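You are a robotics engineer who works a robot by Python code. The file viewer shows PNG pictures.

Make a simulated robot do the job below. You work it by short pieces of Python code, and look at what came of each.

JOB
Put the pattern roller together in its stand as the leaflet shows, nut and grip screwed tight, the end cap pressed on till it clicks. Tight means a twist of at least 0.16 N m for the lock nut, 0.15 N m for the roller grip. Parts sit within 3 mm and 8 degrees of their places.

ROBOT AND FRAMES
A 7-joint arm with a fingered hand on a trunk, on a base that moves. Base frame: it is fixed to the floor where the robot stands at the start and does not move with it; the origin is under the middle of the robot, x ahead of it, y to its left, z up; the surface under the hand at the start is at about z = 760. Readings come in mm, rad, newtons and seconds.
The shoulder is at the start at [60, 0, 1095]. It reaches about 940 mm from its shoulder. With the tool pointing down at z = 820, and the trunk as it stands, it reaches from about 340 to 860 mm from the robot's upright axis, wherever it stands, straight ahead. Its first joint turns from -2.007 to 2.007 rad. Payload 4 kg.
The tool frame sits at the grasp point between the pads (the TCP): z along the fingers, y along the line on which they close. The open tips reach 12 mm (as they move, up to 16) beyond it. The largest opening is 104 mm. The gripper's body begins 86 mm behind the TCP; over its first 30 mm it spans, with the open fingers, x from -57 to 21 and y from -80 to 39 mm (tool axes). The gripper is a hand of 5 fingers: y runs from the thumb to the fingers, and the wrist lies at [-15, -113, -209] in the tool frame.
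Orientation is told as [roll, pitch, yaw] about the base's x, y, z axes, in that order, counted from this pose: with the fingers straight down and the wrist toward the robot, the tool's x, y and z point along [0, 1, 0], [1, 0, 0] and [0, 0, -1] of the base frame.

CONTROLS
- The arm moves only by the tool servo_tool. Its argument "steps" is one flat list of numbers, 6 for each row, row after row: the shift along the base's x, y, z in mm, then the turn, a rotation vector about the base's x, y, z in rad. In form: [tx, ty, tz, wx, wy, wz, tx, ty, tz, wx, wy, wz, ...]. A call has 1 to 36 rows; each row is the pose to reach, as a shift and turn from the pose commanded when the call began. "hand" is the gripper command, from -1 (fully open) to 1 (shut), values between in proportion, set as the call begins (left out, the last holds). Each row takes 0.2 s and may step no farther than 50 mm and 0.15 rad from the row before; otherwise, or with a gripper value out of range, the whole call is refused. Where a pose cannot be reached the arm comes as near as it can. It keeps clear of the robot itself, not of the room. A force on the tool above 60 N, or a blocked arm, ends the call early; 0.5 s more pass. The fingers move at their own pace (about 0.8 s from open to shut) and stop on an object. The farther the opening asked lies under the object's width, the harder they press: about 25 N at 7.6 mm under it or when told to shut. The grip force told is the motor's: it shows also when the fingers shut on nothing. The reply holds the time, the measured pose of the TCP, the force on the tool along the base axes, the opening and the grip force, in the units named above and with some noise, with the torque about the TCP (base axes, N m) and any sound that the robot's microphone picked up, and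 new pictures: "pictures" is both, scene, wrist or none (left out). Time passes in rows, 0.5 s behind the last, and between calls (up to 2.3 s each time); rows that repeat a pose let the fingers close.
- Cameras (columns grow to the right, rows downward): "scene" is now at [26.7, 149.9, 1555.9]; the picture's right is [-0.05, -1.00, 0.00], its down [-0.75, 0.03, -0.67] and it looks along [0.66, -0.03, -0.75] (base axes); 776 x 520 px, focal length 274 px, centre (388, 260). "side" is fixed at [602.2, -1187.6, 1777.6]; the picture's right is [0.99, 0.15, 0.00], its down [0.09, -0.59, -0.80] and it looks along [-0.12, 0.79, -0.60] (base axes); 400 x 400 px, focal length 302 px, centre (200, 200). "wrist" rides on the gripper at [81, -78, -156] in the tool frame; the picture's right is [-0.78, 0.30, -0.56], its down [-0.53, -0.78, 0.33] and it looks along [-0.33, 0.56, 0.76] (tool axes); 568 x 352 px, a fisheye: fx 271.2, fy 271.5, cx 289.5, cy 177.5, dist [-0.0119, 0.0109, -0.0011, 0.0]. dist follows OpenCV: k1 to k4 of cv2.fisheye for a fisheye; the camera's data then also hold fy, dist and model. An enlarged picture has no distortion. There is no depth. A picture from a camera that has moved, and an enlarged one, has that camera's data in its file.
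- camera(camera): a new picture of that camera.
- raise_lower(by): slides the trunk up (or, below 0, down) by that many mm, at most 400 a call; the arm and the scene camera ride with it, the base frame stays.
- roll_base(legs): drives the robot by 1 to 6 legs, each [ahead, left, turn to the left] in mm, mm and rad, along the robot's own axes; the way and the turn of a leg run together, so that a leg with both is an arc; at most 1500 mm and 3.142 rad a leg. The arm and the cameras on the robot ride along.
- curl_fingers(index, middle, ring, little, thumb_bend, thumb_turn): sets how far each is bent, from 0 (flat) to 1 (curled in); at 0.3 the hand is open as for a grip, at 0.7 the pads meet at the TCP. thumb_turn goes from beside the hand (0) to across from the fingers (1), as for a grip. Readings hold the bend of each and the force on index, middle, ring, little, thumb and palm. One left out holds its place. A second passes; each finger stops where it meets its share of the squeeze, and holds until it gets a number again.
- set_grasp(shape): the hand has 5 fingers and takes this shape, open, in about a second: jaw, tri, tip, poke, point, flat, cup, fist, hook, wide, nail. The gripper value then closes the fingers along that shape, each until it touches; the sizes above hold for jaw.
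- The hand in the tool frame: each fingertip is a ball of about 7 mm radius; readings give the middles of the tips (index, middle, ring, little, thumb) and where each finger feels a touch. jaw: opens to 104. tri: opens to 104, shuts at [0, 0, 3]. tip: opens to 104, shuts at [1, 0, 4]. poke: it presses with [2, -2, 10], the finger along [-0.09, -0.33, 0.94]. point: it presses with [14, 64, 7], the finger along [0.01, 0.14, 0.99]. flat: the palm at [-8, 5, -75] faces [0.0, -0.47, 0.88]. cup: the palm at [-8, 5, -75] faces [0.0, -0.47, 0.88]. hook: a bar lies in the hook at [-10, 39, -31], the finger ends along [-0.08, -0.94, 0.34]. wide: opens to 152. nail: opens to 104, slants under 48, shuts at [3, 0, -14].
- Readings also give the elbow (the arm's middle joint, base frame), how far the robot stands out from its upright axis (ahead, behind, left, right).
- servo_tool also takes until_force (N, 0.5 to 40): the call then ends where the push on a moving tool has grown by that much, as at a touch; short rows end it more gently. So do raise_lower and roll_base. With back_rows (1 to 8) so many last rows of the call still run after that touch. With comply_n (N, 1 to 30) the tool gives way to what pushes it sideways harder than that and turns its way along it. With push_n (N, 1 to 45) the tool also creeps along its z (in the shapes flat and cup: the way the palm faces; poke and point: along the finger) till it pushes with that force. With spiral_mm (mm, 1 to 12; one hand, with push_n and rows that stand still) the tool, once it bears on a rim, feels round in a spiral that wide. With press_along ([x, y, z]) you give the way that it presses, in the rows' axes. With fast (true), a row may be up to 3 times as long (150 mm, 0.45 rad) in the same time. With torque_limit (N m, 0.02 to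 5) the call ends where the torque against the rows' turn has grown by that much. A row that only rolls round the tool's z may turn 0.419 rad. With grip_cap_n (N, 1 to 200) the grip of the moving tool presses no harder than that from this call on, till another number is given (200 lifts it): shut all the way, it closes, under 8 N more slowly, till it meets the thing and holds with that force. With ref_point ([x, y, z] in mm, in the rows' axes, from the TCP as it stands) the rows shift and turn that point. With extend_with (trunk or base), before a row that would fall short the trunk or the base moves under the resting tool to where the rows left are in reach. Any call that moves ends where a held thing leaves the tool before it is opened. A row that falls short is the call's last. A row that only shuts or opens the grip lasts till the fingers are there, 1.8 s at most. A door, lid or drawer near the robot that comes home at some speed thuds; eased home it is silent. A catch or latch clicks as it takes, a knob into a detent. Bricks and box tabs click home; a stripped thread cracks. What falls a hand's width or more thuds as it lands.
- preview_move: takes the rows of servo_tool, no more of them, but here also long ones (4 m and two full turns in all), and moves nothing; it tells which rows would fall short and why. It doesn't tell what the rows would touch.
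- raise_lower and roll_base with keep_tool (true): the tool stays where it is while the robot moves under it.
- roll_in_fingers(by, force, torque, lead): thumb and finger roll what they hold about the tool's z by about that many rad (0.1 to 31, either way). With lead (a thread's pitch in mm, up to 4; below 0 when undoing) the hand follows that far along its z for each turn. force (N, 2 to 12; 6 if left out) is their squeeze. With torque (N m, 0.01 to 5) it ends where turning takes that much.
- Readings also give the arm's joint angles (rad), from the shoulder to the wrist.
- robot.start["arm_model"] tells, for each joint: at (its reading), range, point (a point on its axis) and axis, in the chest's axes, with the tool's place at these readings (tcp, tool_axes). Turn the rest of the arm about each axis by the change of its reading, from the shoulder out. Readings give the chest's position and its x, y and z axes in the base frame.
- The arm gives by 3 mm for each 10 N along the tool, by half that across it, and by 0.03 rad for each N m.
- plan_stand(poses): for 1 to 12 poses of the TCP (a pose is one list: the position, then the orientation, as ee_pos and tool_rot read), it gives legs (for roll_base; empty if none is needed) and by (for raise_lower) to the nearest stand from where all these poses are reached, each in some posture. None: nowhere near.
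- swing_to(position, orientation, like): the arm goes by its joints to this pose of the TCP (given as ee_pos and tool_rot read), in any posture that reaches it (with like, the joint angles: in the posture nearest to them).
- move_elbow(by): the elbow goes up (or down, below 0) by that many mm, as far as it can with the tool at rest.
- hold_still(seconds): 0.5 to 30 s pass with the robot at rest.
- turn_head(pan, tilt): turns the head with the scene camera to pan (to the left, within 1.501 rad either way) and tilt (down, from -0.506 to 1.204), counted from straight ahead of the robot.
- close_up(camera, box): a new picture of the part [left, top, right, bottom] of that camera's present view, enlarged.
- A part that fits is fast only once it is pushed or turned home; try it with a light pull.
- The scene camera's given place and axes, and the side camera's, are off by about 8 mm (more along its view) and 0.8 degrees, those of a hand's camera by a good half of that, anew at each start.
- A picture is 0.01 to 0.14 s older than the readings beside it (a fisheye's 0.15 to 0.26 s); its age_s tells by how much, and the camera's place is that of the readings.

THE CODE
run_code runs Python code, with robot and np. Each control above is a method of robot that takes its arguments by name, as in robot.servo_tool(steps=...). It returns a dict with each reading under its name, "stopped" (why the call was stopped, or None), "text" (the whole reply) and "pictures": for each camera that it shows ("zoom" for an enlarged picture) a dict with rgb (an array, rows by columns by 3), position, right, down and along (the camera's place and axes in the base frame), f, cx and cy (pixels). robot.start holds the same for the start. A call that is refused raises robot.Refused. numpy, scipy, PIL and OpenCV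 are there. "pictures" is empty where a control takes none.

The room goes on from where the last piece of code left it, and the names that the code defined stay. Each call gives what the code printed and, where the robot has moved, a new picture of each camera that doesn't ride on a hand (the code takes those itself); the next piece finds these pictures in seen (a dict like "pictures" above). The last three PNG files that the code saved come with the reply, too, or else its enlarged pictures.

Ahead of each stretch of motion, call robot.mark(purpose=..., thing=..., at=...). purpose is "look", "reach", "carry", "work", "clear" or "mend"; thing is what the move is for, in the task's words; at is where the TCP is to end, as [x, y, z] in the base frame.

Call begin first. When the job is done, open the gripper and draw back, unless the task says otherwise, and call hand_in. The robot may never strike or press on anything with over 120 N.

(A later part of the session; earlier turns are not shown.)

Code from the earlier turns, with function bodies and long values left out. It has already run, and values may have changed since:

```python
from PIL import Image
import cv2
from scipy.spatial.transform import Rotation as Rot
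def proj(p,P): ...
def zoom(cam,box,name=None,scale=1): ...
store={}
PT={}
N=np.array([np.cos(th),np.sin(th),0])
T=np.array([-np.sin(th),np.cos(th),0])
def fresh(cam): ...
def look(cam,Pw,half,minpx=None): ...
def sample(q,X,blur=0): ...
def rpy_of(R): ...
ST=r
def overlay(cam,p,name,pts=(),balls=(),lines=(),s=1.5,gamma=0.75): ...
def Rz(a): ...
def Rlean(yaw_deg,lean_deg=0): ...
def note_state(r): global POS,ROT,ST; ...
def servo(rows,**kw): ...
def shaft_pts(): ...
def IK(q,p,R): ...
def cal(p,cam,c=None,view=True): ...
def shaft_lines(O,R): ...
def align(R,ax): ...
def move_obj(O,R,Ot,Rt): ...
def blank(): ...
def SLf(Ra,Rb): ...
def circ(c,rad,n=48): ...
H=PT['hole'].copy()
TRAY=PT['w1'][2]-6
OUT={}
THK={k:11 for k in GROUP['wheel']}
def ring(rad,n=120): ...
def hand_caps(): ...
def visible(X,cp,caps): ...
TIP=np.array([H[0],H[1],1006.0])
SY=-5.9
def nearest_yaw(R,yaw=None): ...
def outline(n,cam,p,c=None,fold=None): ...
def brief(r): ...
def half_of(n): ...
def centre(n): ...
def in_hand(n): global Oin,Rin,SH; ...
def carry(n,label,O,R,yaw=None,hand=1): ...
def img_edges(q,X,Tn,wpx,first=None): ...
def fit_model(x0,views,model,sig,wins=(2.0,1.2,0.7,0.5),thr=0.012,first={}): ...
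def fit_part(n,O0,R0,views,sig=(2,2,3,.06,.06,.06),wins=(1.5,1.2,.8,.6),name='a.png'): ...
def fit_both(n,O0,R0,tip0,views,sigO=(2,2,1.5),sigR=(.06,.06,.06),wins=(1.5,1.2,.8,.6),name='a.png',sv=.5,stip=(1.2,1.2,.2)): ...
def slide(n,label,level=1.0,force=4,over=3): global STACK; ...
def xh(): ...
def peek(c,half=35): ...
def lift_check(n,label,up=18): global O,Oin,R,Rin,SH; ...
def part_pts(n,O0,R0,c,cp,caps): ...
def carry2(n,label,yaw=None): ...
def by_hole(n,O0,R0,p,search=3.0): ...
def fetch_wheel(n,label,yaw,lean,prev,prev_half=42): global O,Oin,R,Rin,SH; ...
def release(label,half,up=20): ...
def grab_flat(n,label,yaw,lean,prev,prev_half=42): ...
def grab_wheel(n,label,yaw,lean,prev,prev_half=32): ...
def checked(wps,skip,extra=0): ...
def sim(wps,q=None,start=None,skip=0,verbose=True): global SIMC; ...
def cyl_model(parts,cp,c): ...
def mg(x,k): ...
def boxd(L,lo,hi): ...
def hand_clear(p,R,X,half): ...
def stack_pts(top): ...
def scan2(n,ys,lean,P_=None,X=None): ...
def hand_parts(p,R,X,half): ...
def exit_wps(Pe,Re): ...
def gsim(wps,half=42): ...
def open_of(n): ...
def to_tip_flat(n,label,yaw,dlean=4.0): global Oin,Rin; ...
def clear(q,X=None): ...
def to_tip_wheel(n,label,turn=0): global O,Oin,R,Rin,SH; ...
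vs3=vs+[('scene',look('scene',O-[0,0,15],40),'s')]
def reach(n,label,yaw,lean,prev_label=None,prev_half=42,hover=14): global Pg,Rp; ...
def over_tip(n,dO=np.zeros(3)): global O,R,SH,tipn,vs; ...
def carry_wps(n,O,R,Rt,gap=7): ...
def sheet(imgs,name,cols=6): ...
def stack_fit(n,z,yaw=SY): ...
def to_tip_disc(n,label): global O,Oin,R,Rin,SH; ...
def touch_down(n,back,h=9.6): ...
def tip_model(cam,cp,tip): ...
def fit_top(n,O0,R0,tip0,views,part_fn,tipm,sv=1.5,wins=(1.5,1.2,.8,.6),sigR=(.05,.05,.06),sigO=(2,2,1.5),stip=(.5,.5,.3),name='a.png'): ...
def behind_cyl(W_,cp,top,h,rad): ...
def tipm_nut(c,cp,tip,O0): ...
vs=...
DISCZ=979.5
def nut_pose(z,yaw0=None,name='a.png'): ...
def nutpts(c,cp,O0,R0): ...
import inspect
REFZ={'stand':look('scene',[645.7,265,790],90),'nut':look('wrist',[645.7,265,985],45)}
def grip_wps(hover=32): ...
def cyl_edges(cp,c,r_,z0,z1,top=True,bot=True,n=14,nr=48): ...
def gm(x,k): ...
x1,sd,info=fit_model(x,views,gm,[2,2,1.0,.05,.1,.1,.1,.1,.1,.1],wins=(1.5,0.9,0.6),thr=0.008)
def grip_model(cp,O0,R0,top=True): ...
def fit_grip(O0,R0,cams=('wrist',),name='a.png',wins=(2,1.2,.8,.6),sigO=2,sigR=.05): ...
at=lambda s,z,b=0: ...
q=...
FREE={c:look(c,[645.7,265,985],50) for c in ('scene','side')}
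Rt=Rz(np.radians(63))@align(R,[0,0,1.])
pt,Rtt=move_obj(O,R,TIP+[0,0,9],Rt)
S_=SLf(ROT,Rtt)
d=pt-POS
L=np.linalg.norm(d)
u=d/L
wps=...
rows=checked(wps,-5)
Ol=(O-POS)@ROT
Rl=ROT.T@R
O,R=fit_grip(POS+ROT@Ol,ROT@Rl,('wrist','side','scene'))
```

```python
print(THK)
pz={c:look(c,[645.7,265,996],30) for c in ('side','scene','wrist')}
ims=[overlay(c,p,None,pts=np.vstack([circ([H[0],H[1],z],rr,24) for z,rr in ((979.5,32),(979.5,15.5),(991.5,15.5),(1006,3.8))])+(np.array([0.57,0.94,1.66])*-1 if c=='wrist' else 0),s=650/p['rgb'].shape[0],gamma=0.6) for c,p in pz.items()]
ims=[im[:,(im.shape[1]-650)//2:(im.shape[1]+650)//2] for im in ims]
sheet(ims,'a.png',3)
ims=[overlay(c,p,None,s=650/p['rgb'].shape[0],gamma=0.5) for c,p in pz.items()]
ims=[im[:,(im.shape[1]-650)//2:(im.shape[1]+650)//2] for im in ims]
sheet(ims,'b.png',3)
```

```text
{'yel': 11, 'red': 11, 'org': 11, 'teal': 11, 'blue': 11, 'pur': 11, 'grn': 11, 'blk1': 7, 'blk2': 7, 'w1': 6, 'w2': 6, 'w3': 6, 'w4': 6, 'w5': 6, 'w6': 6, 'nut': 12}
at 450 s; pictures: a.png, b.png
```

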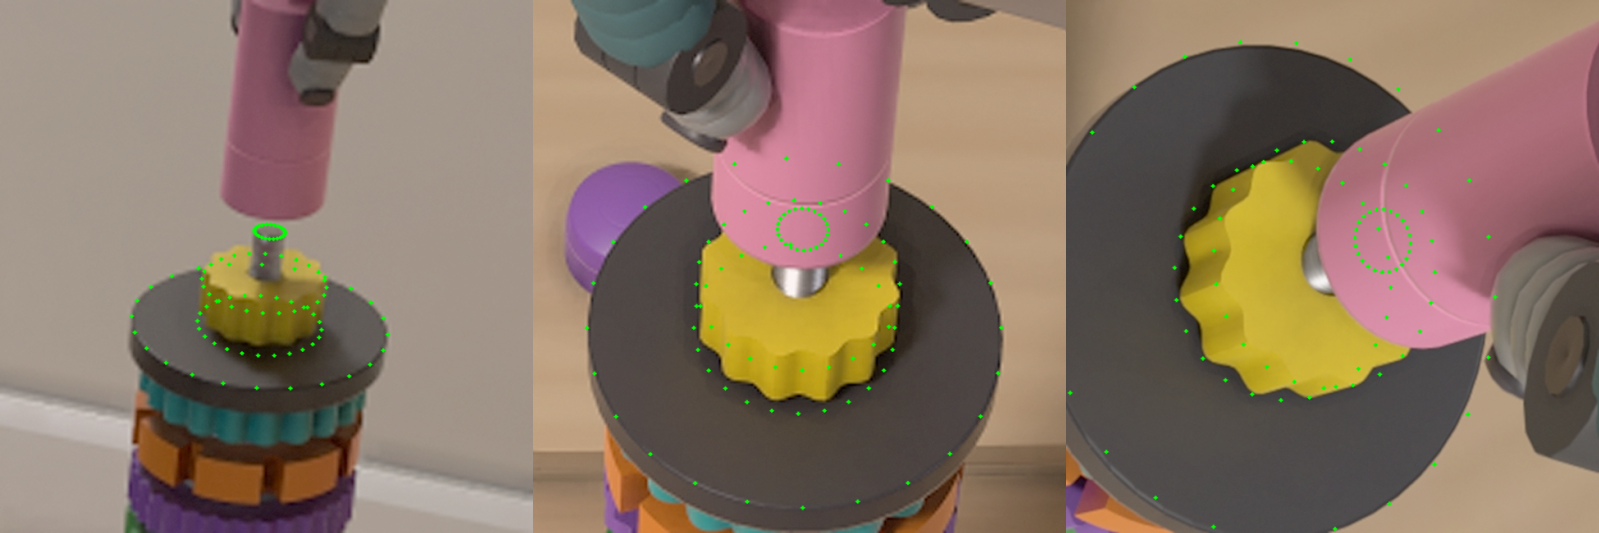

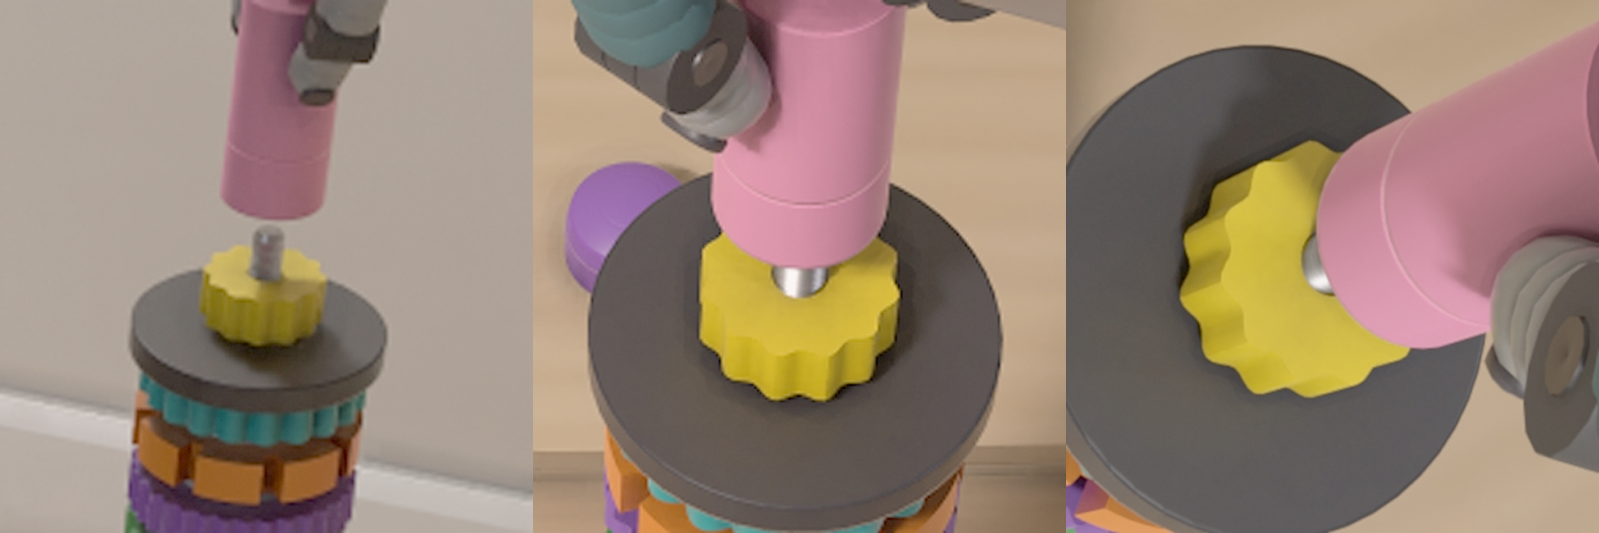

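```python
import os,glob,time
print(os.getcwd(),[(f,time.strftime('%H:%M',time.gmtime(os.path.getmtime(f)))) for f in sorted(glob.glob('*.png'),key=os.path.getmtime)], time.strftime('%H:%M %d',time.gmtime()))
def pics_in(v,depth=0):
    if isinstance(v,dict) and 'rgb' in v: return 1
    if depth<3 and isinstance(v,dict): return sum(pics_in(a,depth+1) for a in v.values())
    if depth<3 and isinstance(v,(list,tuple)) and len(v)<60: return sum(pics_in(a,depth+1) for a in v)
    return 0
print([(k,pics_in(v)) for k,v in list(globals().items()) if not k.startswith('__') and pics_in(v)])
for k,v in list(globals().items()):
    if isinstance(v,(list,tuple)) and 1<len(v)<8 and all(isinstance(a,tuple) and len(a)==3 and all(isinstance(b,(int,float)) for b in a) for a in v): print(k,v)
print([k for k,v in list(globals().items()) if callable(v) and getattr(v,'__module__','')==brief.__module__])
```

```text
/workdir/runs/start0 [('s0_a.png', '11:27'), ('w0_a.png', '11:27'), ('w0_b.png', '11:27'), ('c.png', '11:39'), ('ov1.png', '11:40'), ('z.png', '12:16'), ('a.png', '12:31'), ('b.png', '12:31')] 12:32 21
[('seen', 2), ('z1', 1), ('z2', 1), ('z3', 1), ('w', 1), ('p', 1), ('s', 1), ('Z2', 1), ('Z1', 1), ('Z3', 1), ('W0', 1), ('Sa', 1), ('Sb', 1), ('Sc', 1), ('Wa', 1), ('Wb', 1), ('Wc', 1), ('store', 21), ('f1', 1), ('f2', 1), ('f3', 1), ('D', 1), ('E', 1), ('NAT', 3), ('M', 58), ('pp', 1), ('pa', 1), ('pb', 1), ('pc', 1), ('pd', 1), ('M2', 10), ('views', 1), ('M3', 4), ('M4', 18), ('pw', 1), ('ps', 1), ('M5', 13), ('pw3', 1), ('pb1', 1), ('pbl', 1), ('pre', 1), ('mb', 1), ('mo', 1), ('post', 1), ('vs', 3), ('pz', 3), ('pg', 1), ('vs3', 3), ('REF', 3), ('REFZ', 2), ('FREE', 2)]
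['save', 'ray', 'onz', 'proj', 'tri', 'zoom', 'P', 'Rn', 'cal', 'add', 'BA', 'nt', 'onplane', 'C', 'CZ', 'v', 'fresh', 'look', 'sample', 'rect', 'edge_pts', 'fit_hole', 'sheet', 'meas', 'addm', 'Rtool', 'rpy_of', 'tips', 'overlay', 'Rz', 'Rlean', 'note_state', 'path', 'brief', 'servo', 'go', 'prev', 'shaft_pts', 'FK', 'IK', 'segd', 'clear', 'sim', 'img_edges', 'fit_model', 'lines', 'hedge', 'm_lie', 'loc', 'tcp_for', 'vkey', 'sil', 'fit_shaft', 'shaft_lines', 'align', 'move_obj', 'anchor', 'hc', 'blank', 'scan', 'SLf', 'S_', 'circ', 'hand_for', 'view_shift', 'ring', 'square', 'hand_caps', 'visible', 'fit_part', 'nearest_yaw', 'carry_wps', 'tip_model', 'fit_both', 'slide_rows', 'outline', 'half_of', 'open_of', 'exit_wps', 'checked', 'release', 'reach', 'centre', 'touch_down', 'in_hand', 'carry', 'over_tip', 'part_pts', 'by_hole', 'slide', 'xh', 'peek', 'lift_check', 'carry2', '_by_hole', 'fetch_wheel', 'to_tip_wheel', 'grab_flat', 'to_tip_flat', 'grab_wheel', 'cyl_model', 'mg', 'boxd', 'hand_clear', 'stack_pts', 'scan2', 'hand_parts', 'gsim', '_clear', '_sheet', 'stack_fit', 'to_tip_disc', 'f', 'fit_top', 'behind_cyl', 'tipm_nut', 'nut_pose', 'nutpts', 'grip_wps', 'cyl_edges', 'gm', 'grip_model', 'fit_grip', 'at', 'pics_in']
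at 450 s; pictures: none, as the robot has not moved
```

```python
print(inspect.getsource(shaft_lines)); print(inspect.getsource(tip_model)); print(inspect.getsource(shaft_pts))
ims=[]
for nm,v_ in (('vs',vs),('vs3',vs3)):
    for a in v_: ims.append(overlay(a[0],a[1],None,s=400/a[1]['rgb'].shape[0],gamma=0.6))
for nm in ('pre','post','pg','pb1','pbl','pw3'):
    p_=globals()[nm]; ims.append(cv2.resize((255*(p_['rgb']/255.)**0.6).astype(np.uint8),None,fx=400/p_['rgb'].shape[0],fy=400/p_['rgb'].shape[0]))
sheet(ims,'a.png',4)
print(type(store), list(store.keys()) if isinstance(store,dict) else len(store))
```

```text
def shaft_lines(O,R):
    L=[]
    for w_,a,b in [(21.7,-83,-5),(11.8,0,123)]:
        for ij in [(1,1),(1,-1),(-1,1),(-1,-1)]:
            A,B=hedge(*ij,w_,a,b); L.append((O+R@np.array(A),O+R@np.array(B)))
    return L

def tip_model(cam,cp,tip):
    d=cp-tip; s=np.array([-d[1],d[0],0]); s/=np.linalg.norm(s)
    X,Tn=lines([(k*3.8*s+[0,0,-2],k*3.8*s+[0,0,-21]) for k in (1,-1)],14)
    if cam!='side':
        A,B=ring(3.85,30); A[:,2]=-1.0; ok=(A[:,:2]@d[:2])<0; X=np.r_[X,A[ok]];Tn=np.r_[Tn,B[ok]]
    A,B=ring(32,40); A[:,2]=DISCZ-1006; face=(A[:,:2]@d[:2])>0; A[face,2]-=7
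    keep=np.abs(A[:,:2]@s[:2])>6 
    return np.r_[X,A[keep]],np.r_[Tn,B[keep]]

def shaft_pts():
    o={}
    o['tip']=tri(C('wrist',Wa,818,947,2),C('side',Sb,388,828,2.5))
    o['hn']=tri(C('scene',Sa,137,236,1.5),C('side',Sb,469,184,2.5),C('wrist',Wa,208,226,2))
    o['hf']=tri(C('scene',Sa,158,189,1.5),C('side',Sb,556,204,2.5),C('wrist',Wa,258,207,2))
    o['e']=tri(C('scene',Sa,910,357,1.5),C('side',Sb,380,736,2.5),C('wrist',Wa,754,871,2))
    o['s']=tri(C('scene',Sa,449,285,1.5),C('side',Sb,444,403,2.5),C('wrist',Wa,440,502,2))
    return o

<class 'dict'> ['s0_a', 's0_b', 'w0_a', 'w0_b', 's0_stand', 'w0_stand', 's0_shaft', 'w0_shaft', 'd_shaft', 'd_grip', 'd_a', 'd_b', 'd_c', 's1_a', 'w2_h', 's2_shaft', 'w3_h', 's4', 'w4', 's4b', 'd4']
at 450 s; pictures: a.png
```

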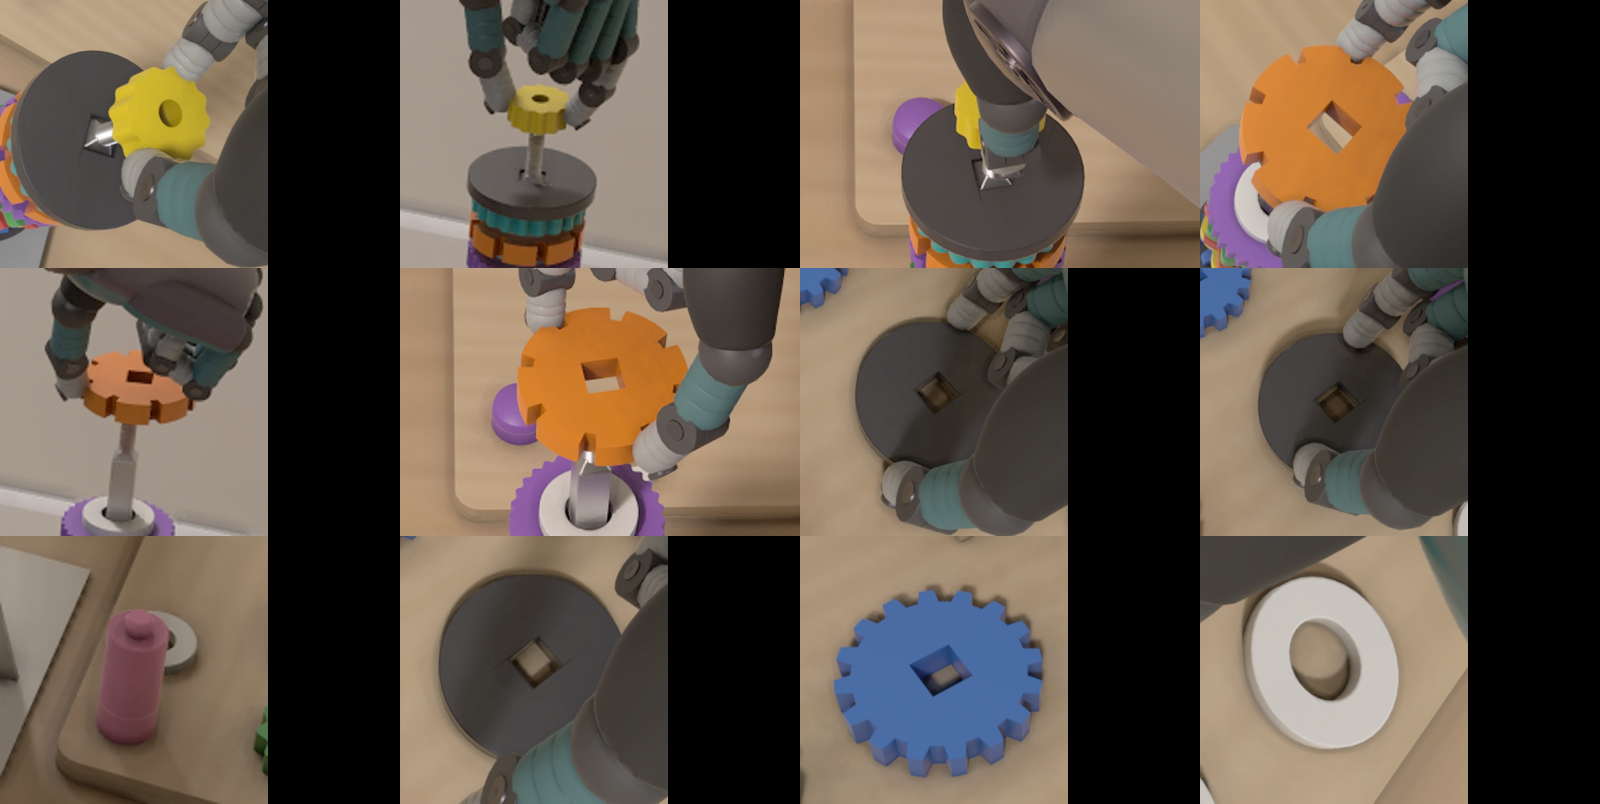

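```python
def zscale(cam,p,c,zs,name=None,s=2.5,box=None,rad=0):
    q=cal(p,cam); im=cv2.resize((255*(p['rgb']/255.)**0.55).astype(np.uint8),None,fx=s,fy=s,interpolation=cv2.INTER_CUBIC)
    d=q['position']-np.r_[c,990]; d[2]=0; d/=np.linalg.norm(d); sd=np.array([-d[1],d[0],0])
    for z in zs:
        for k in (1,-1):
            a=proj(q,np.r_[c,z]+k*sd*(rad+1))[0]*s; b=proj(q,np.r_[c,z]+k*sd*(rad+4))[0]*s
            cv2.line(im,tuple(int(v) for v in a),tuple(int(v) for v in b),(0,255,0),1,cv2.LINE_AA)
        cv2.putText(im,'%g'%z,(int(b[0])-45,int(b[1])+4),0,0.45,(0,255,0),1,cv2.LINE_AA)
    m=proj(q,np.r_[c,np.mean(zs)])[0]*s; h=380
    x0=int(np.clip(m[0]-260,0,im.shape[1]-520)); y0=int(np.clip(m[1]-h,0,max(0,im.shape[0]-2*h)))
    return im[y0:y0+2*h,x0:x0+520]
ims=[zscale('side',vs3[1][1],H[:2],np.arange(970,1008,3),s=4,rad=8),zscale('side',vs[1][1],H[:2],np.arange(970,1008,3),s=4,rad=8),zscale('side',pz['side'],H[:2],np.arange(970,1008,3),s=3,rad=17)]
sheet(ims,'a.png',3)
ims=[zscale('scene',vs[2][1],H[:2],np.arange(970,1008,3),s=3,rad=8),zscale('scene',vs3[2][1],H[:2],np.arange(970,1008,3),s=3,rad=8),zscale('wrist',vs[0][1],H[:2],np.arange(970,1008,3),s=3,rad=8)]
sheet(ims,'b.png',3)
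```

```text
at 450 s; pictures: a.png, b.png
```

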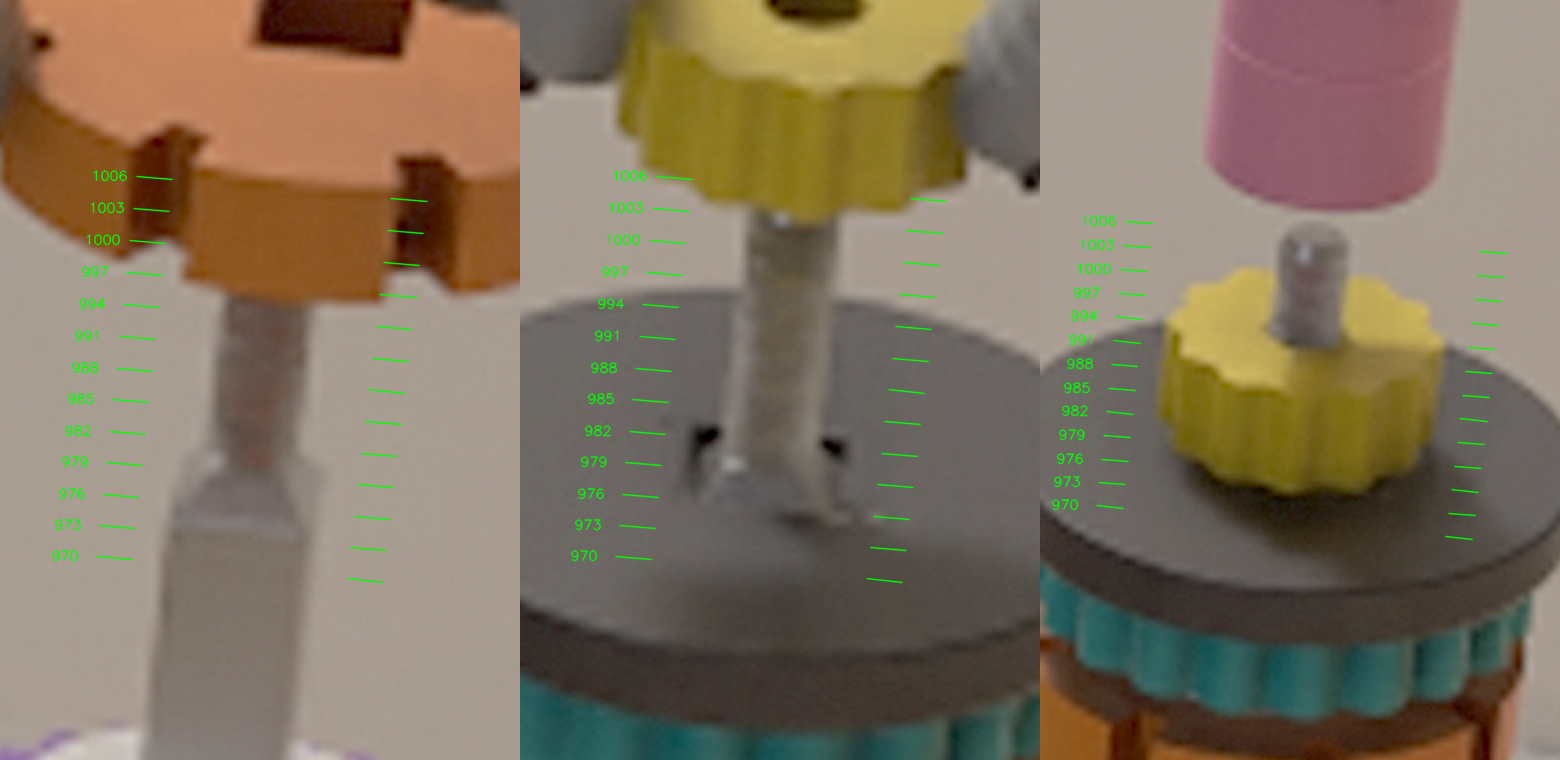

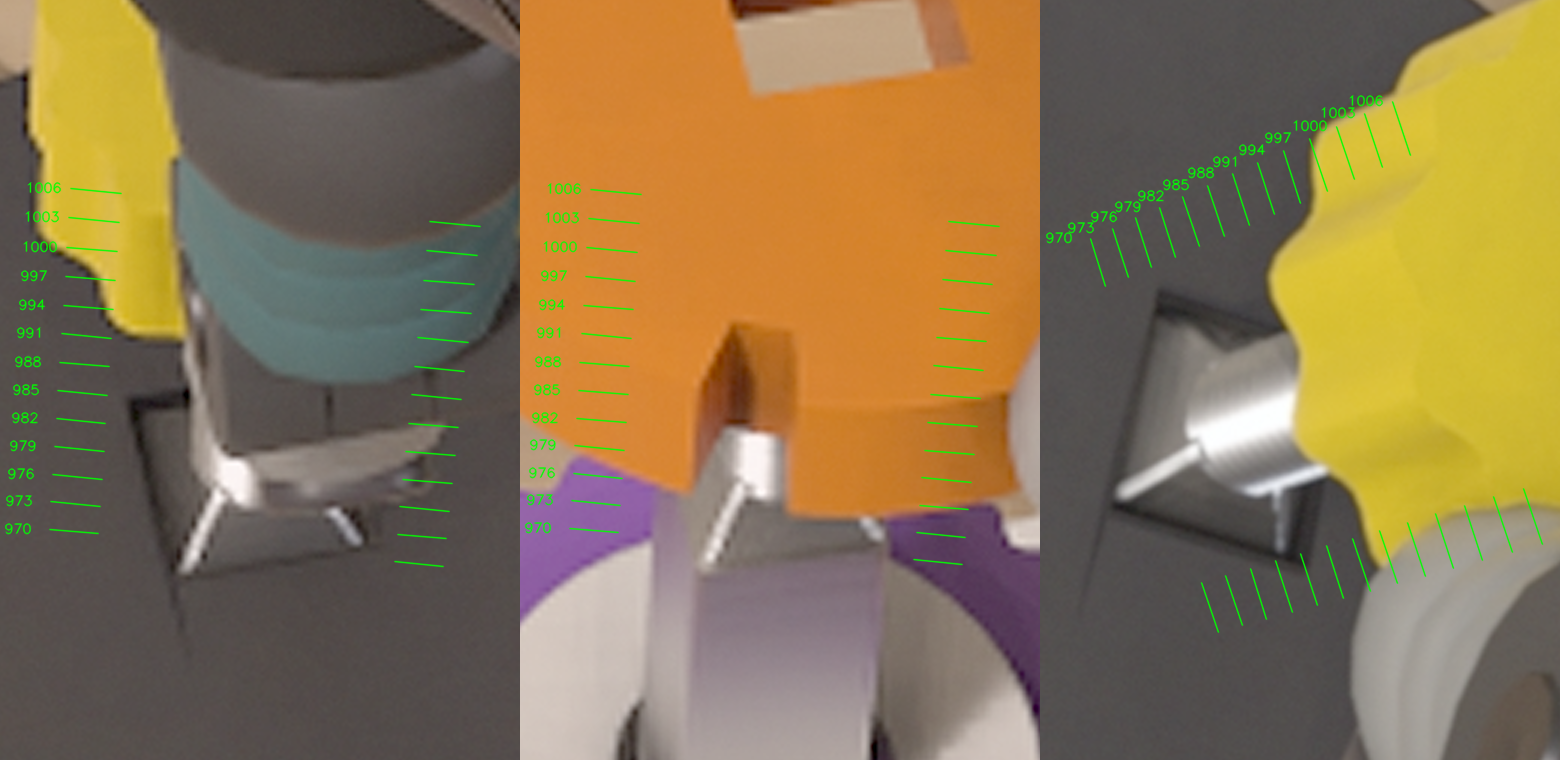

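```python
def nut_gap(views,yaw0,gripO=None,name=None,caps=None,g0=2.0):
    sg={}
    for c,p,k in views:
        cp=cal(p,c)['position']; O0=np.r_[H[:2],DISCZ+12+g0]
        X,Tn,fs=part_pts('nut',O0,Rz(np.radians(yaw0)),c,cp,caps if (caps is not None and k!='f') else [(np.zeros(3),np.ones(3),1)]); kk=np.linalg.norm(X[:,:2],axis=1)>8; X,Tn=X[kk],Tn[kk]
        A,B=ring(32,60); d=cp-O0; face=(A[:,:2]@d[:2])>0; A2=A[face]-[0,0,7]; A=np.r_[A,A2];B=np.r_[B,B[face]]
        Dw=A+np.r_[H[:2],DISCZ]; ok=~behind_cyl(Dw,cp,O0,12,15.6)
        if caps is not None and k!='f': ok&=visible(Dw,cp,caps)
        if gripO is not None and k!='f':
            ok&=~behind_cyl(Dw,cp,gripO+[0,0,56],56,13.8); kk=~behind_cyl(X@Rz(np.radians(yaw0)).T+O0,cp,gripO+[0,0,56],56,13.8); X,Tn=X[kk],Tn[kk]
        sg[k]=(X,Tn,A[ok],B[ok],c)
    def model(x,k):
        X,Tn,A,B,c=sg[k]; R=Rz(np.radians(yaw0)+x[0]); c0=np.r_[H[:2],DISCZ]+{'wrist':x[4:7],'side':x[7:10],'scene':x[10:13]}[c]
        return np.r_[X@R.T+c0+[x[2],x[3],12+x[1]],A+c0],np.r_[Tn@R.T,B]
    x0=np.zeros(13); x0[1]=g0
    x,sd,info=fit_model(x0,views,model,[.1,2,.3,.3]+[1.5]*3+[.7]*6,wins=(1.5,1,.7,.5),thr=0.006)
    if name: sheet([overlay(c,p,None,pts=model(x,k)[0],s=568/p['rgb'].shape[0],gamma=0.6) for c,p,k in views],name,2)
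    return x,sd,info
VN=[('wrist',look('wrist',[645.7,265,984],42),'w'),('side',pz['side'],'d'),('scene',pz['scene'],'s'),('scene',FREE['scene'],'f')]
res=[(y,)+nut_gap(VN,y,O,caps=hand_caps()) for y in range(0,30,6)]
for a in res: print(a[0],np.degrees(a[1][0]).round(1),a[1][1:].round(2),a[3])
b=max(res,key=lambda a:int(a[3].split()[1])); nut_gap(VN,b[0]+np.degrees(b[1][0]),O,'a.png',hand_caps(),b[1][1])
```

```text
0 -1.2 [ 3.21 -0.   -0.12 -0.33 -0.   -2.17 -0.04 -0.1  -0.35 -0.48  0.16  0.29] inliers 940 of 1247
6 -7.2 [ 3.18  0.02 -0.13 -0.35 -0.03 -2.2  -0.04 -0.14 -0.32 -0.54  0.19  0.38] inliers 952 of 1256
12 -4.5 [ 1.79  0.25  0.09 -0.46 -0.27 -2.95 -0.07  0.17 -0.06  0.35 -0.21 -1.05] inliers 398 of 1252
18 10.2 [ 3.12 -0.02 -0.14 -0.41 -0.11 -2.53 -0.01  0.06 -0.4  -0.17  0.02 -0.2 ] inliers 739 of 1244
24 4.8 [ 3.22 -0.01 -0.12 -0.33 -0.01 -2.21 -0.04 -0.11 -0.35 -0.41  0.13  0.18] inliers 943 of 1244
at 450 s; pictures: a.png
```

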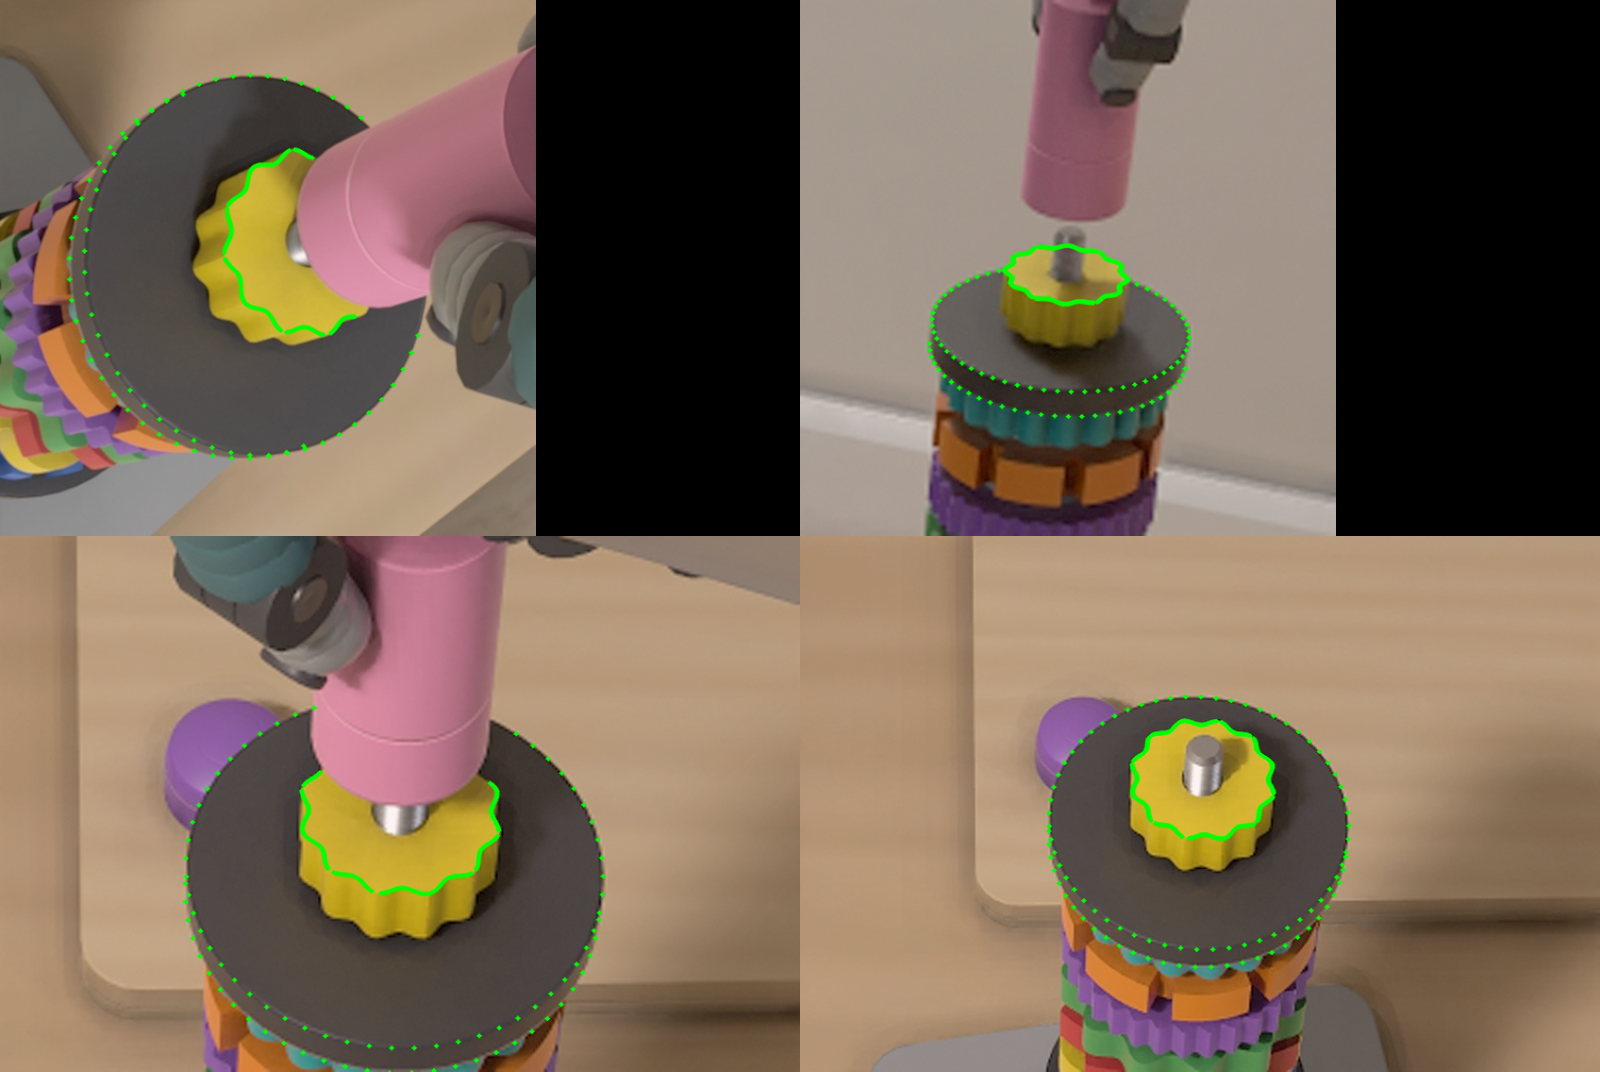

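```python
print('nut height on tray',PT['nut'][2]-TRAY, {k:round(PT[k][2]-TRAY,1) for k in PT})
r0=[(y,)+nut_gap([('wrist',REFZ['nut'],'w')],y,None,g0=4) for y in range(0,30,6)]
for a in r0: print(a[0],np.degrees(a[1][0]).round(1),a[1][1:7].round(2),a[3])
def corner_overlay(cam,p,shift,s=5):
    q=cal(p,cam); im=cv2.resize((255*(p['rgb']/255.)**0.55).astype(np.uint8),None,fx=s,fy=s,interpolation=cv2.INTER_CUBIC)
    for k in range(4):
        a=np.radians(SY+45+90*k); u_=np.array([np.cos(a),np.sin(a),0])
        if u_@(q['position']-H)<0: continue
        for rr,col in ((3.85,(255,0,0)),(8.1,(0,255,0))):
            for z in (976,979,982,985):
                if (rr<5 and z<979) or (rr>5 and z>979): continue
                uv=proj(q,np.r_[H[:2],z]+rr*u_+shift)[0]*s; cv2.circle(im,tuple(int(v) for v in uv),3,col,-1); cv2.putText(im,str(z),(int(uv[0])+5,int(uv[1])),0,0.45,col,1,cv2.LINE_AA)
    m=(proj(q,np.r_[H[:2],980]+shift)[0]*s).astype(int); return im[max(0,m[1]-280):m[1]+280,max(0,m[0]-260):m[0]+260]
sheet([corner_overlay('scene',vs[2][1],0),corner_overlay('scene',vs3[2][1],0),corner_overlay('side',vs3[1][1],0,7)],'a.png',3)
fresh('scene'); p_=zoom('scene',[500,305,600,372]); Image.fromarray(cv2.resize(p_['rgb'],None,fx=2,fy=2,interpolation=cv2.INTER_CUBIC)).save('b.png')
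sheet([store[k]['rgb'] for k in ('s0_a','s0_b','s1_a','w0_a','w0_b')],'c.png',3)
```

```text
nut height on tray 11.977055130414442 {'blk1': np.float64(7.0), 'blk2': np.float64(7.0), 'blue': np.float64(11.0), 'grn': np.float64(11.0), 'h1': np.float64(37.8), 'h2': np.float64(37.8), 'h3': np.float64(37.8), 'h4': np.float64(37.8), 'lc': np.float64(-15.8), 'nut': np.float64(12.0), 'org': np.float64(11.0), 'pur': np.float64(11.0), 'red': np.float64(11.0), 'tc': np.float64(-11.7), 'teal': np.float64(11.0), 'w1': np.float64(6.0), 'w2': np.float64(6.0), 'w3': np.float64(6.0), 'w5': np.float64(6.0), 'w6': np.float64(6.0), 'yel': np.float64(11.0), 'w4': np.float64(6.0), 'hole': np.float64(38.1), 'fi': np.float64(270.0), 'fm': np.float64(266.2), 'fr': np.float64(272.1), 'ft': np.float64(270.5), 'fi2': np.float64(68.6), 'fm2': np.float64(62.8)}
0 7.1 [ 4.9  -0.45  0.86  0.66 -0.14 -0.64] inliers 303 of 359
6 1.1 [ 4.89 -0.44  0.84  0.66 -0.13 -0.63] inliers 298 of 361
12 -4.9 [ 4.83 -0.41  0.8   0.61 -0.07 -0.55] inliers 299 of 364
18 -10.4 [ 4.69 -0.39  0.64  0.69 -0.16 -0.7 ] inliers 222 of 357
24 2.2 [ 5.17 -0.61 -0.2   0.77 -0.33 -0.89] inliers 145 of 360
at 450 s; pictures: a.png, b.png, c.png
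```

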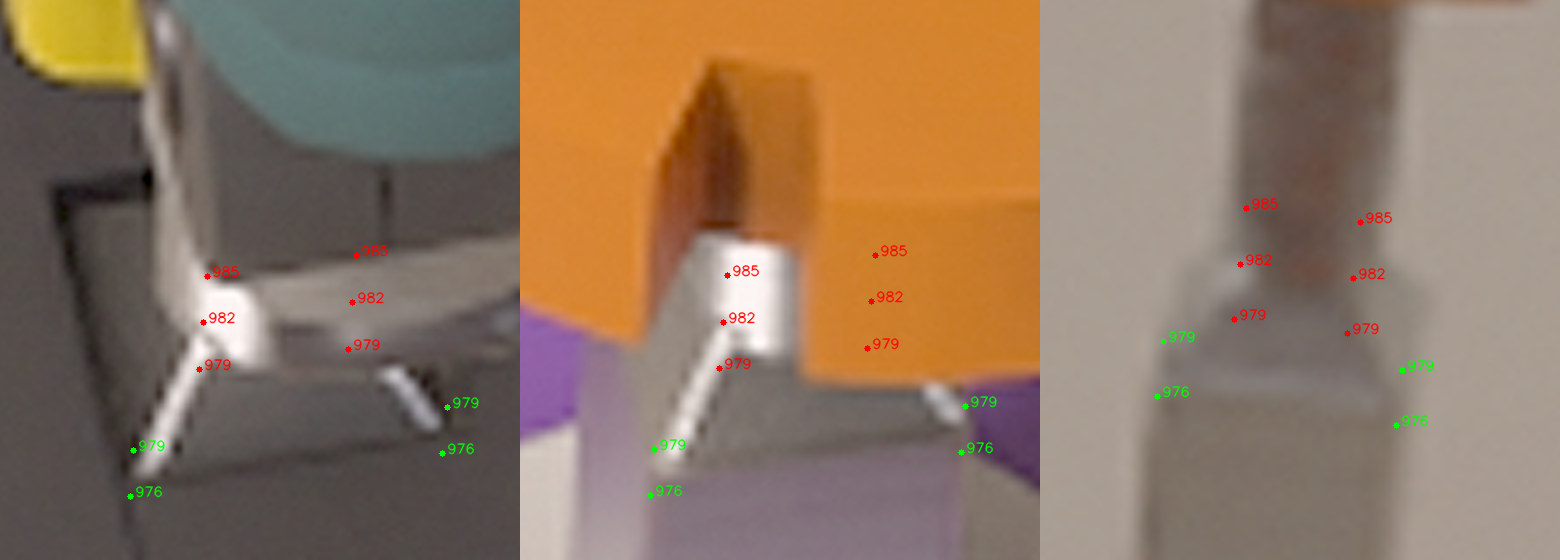

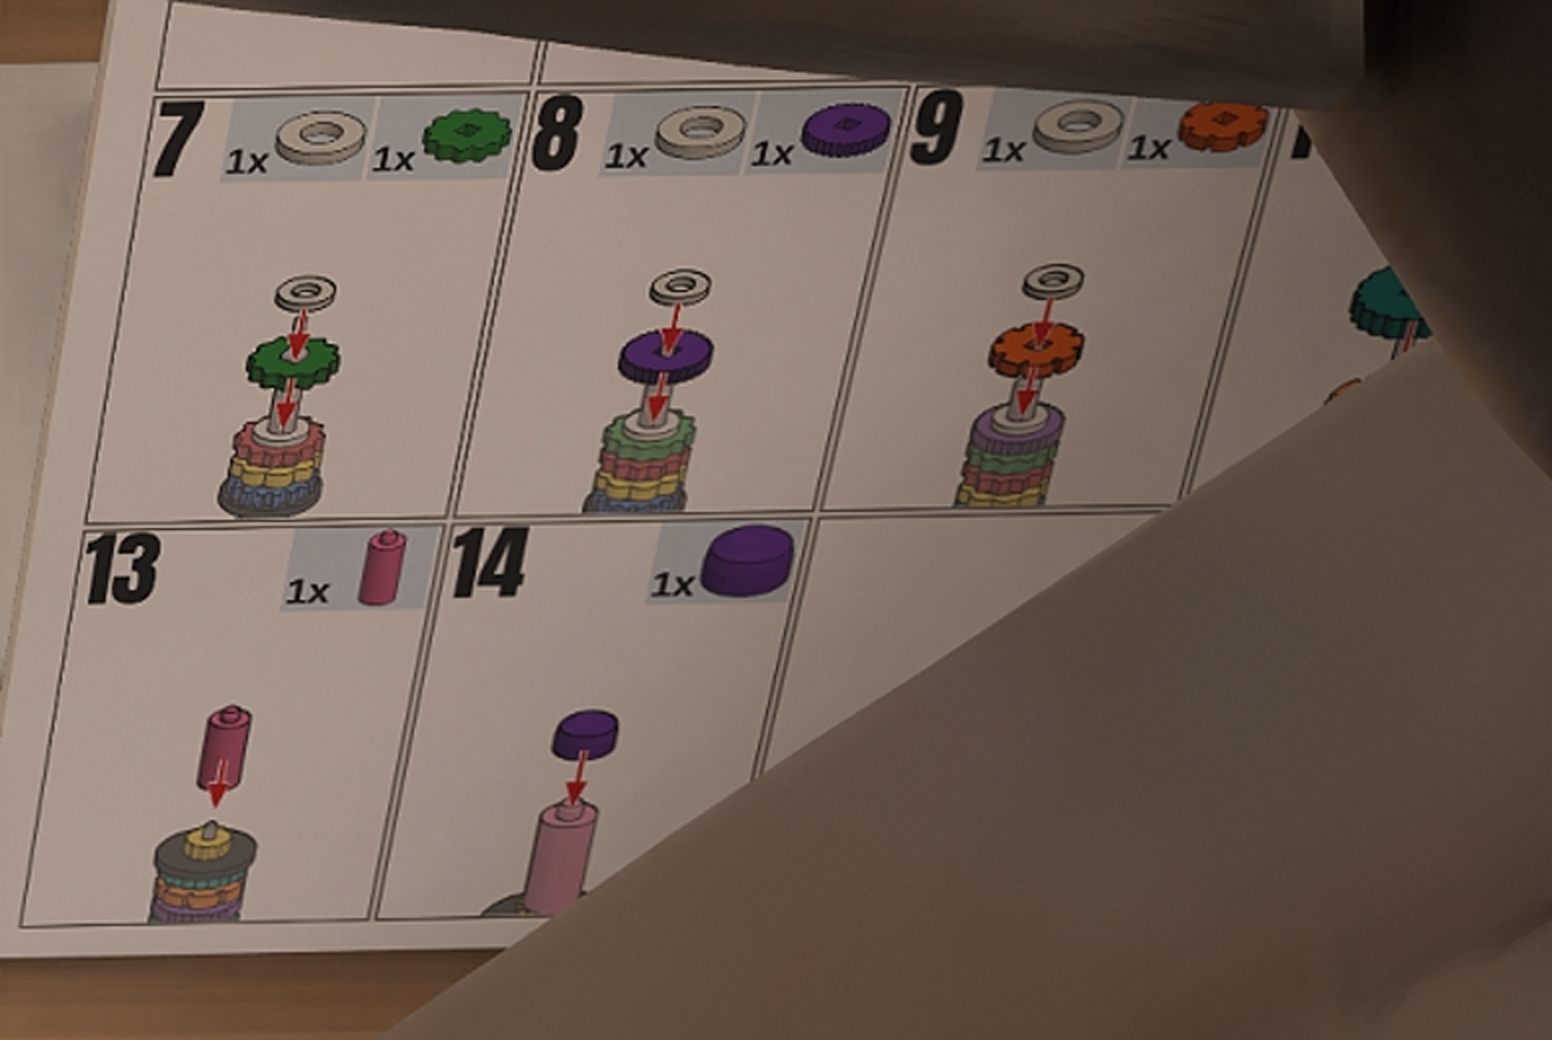

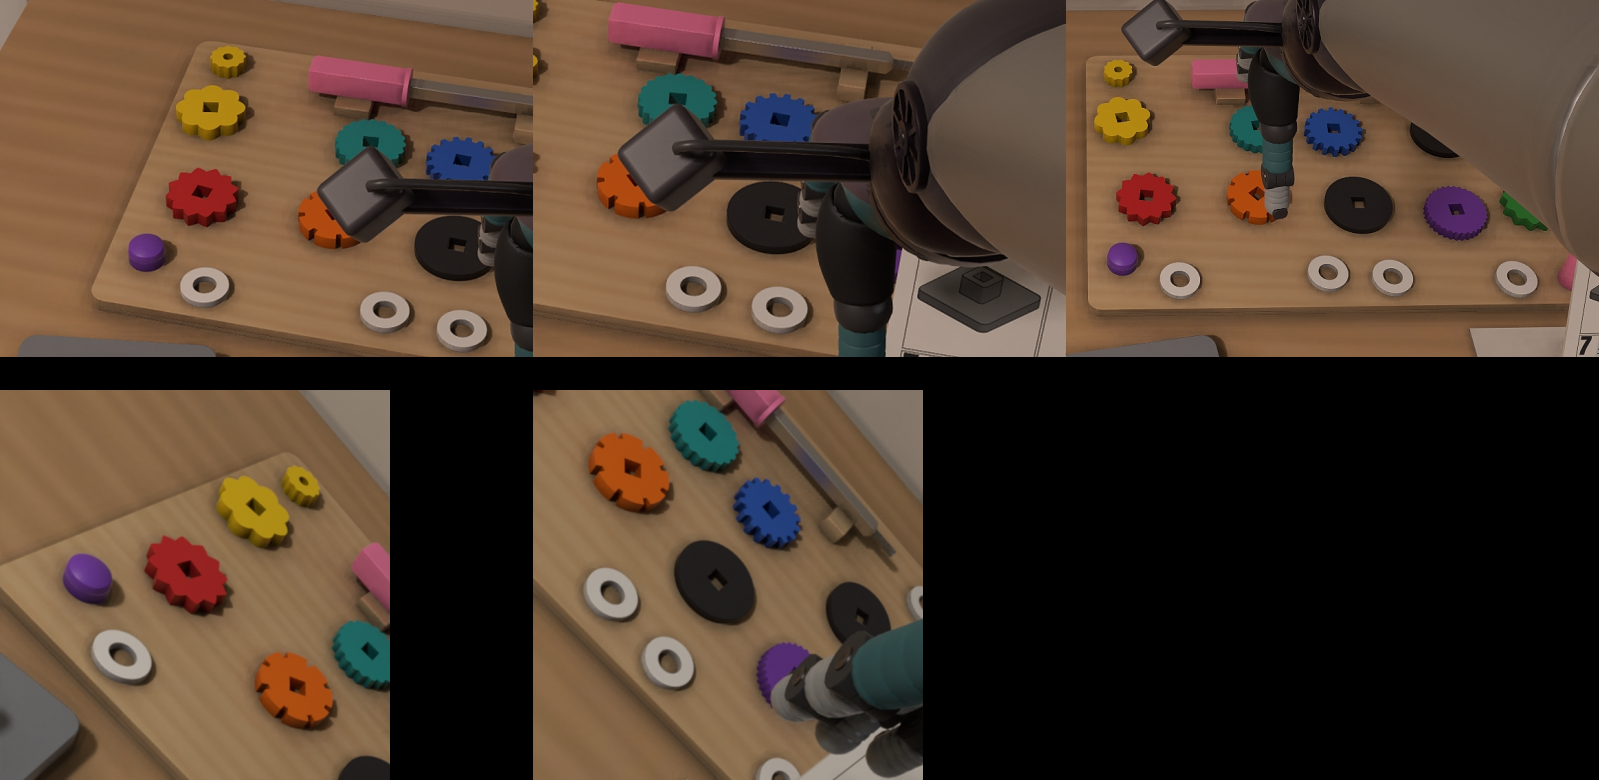

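```python
cx_,cy_=500+207/15.52,305+858/15.52
ps_=[zoom('scene',[cx_-9,cy_-6,cx_+9,cy_+6]) for i in range(10)]
acc=np.mean([a['rgb'].astype(float) for a in ps_],0); pa_=dict(ps_[0]); pa_['rgb']=acc
big=zoom('scene',[500,305,600,372])
# homography of the sheet from the panel frames: panel 13 and 7..9 corners, measured in the big picture (2x)
qb=cal(big,'scene',view=False)
def rayd(q,u,v): d=q['along']+q['right']*(u-q['cx'])/q['f']+q['down']*(v-q['cy'])/q['f']; return d/np.linalg.norm(d)
L_=lambda a,b:np.cross(rayd(qb,a[0]/2,a[1]/2),rayd(qb,b[0]/2,b[1]/2))
hs=[L_((155,97),(1290,79)),L_((86,523),(1180,499)),L_((21,927),(540,917))]
vs_=[L_((155,97),(21,927)),L_((530,93),(369,919)),L_((908,87),(752,775)),L_((1272,110),(1180,499))]
nul=lambda M:np.linalg.svd(np.array([m/np.linalg.norm(m) for m in M]))[2][-1]
ex,ey=nul(hs),nul(vs_); print(ex,ey,ex@ey,T,N)
ex=-T*np.sign(-T@qb['right']); ey=ey-ex*(ey@ex); ey/=np.linalg.norm(ey); ey*=np.sign(ey@qb['down']); nn=np.cross(ex,ey)
q=cal(pa_,'scene',view=False); c0=q['position']+800*rayd(q,acc.shape[1]/2,acc.shape[0]/2)
g=np.arange(-15,15,0.04); X=c0+g[None,:,None]*ex+g[:,None,None]*ey
im=sample(q,X,blur=0.5); im=np.clip(255*(im/im.max())**0.8,0,255).astype(np.uint8); LEAF=im.copy()
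for k in range(0,750,50): cv2.line(im,(0,k),(12,k),(0,255,0),1); cv2.putText(im,str(k),(14,k+4),0,0.4,(0,255,0),1)
Image.fromarray(cv2.resize(im,None,fx=1.4,fy=1.4)).save('a.png')
```

```text
[ 0.25  0.97 -0.01] [-0.52  0.16 -0.84] 0.0374874264943578 [0.26 0.97 0.  ] [ 0.97 -0.26  0.  ]
at 450 s; pictures: a.png
```

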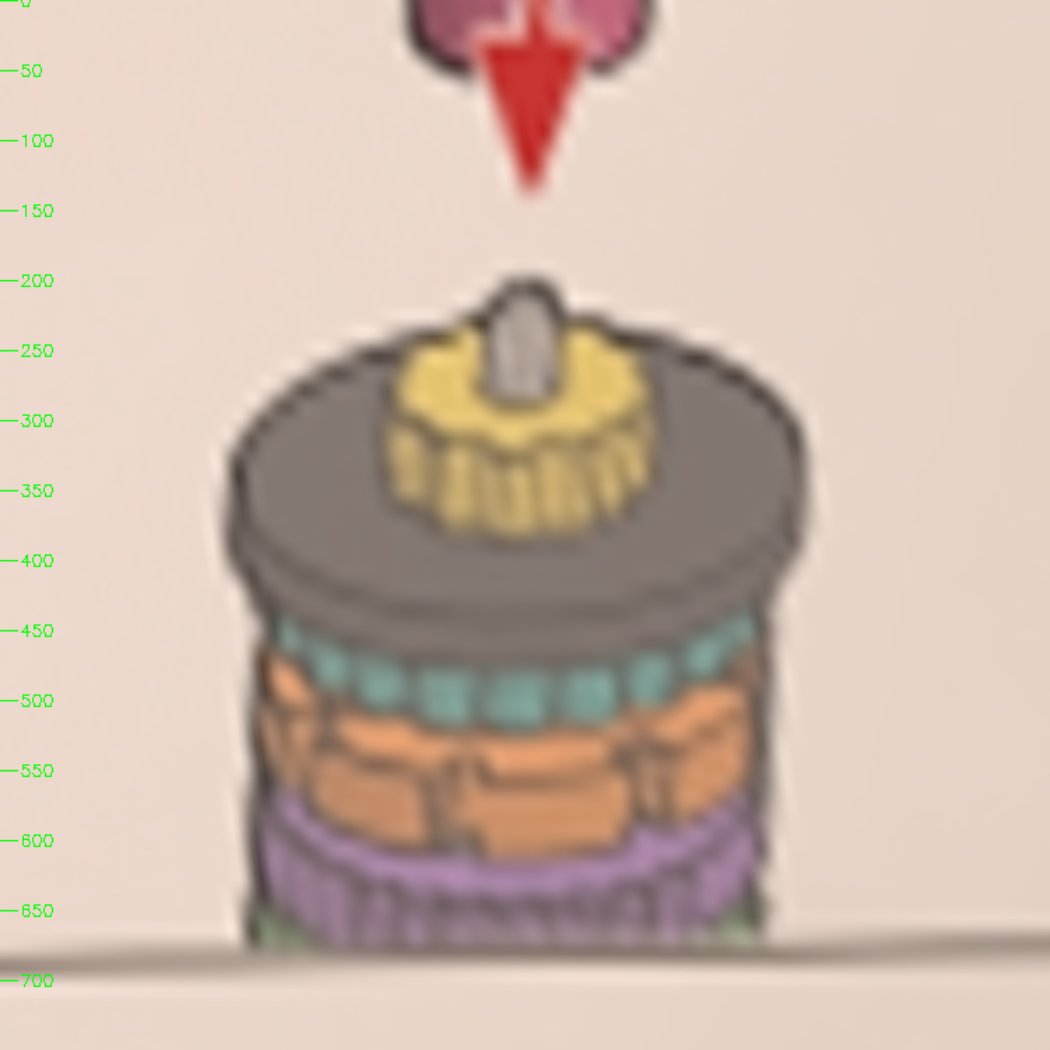

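```python
pS=[]
for zc in (865,905,945,985):
    b=[look('side',[645.7,265,zc],42) for i in range(6)]; p_=dict(b[0]); p_['rgb']=np.mean([a['rgb'].astype(float) for a in b],0); pS.append(p_)
b=[look('side',[645.7,265,915],95) for i in range(10)]; pAll=dict(b[0]); pAll['rgb']=np.mean([a['rgb'].astype(float) for a in b],0)
zs=[979.5-a for a in np.cumsum([0,7,11,6,11,6,11,6,11,6,11,6,11,6,11,7])]
q=cal(pAll,'side'); s=3.4
im=cv2.resize(np.clip(255*(pAll['rgb']/255.)**0.55,0,255).astype(np.uint8),None,fx=s,fy=s,interpolation=cv2.INTER_CUBIC)
print({k:np.linalg.norm(OUT[k][0],axis=1).max().round(1) for k in OUT})
d=q['position']-H; d[2]=0; d/=np.linalg.norm(d)
order=['blk2','teal','w','org','w','pur','w','grn','w','red','w','yel','w','blue','blk1']
for n_,za,zb in zip(order,zs[:-1],zs[1:]):
    if n_=='w': continue
    rr=np.linalg.norm(OUT[n_][0],axis=1).max()
    for z in (za,zb):
        for a in np.linspace(-1.5,1.5,13):
            uv=proj(q,np.r_[H[:2],z]+rr*Rz(a)@d)[0]*s-0.5; cv2.circle(im,tuple(int(round(v)) for v in uv),2,(0,255,0) if z==za else (255,255,255),-1)
Image.fromarray(im[:,380:1000]).save('a.png')
```

```text
{'blk1': np.float64(32.0), 'blk2': np.float64(32.0), 'w1': np.float64(18.1), 'w2': np.float64(18.1), 'w3': np.float64(18.1), 'w4': np.float64(18.1), 'w5': np.float64(18.1), 'w6': np.float64(18.1), 'blue': np.float64(28.6), 'yel': np.float64(28.7), 'red': np.float64(27.7), 'org': np.float64(28.6), 'teal': np.float64(28.4), 'pur': np.float64(28.6), 'grn': np.float64(28.3), 'nut': np.float64(15.2)}
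at 450 s; pictures: a.png
```

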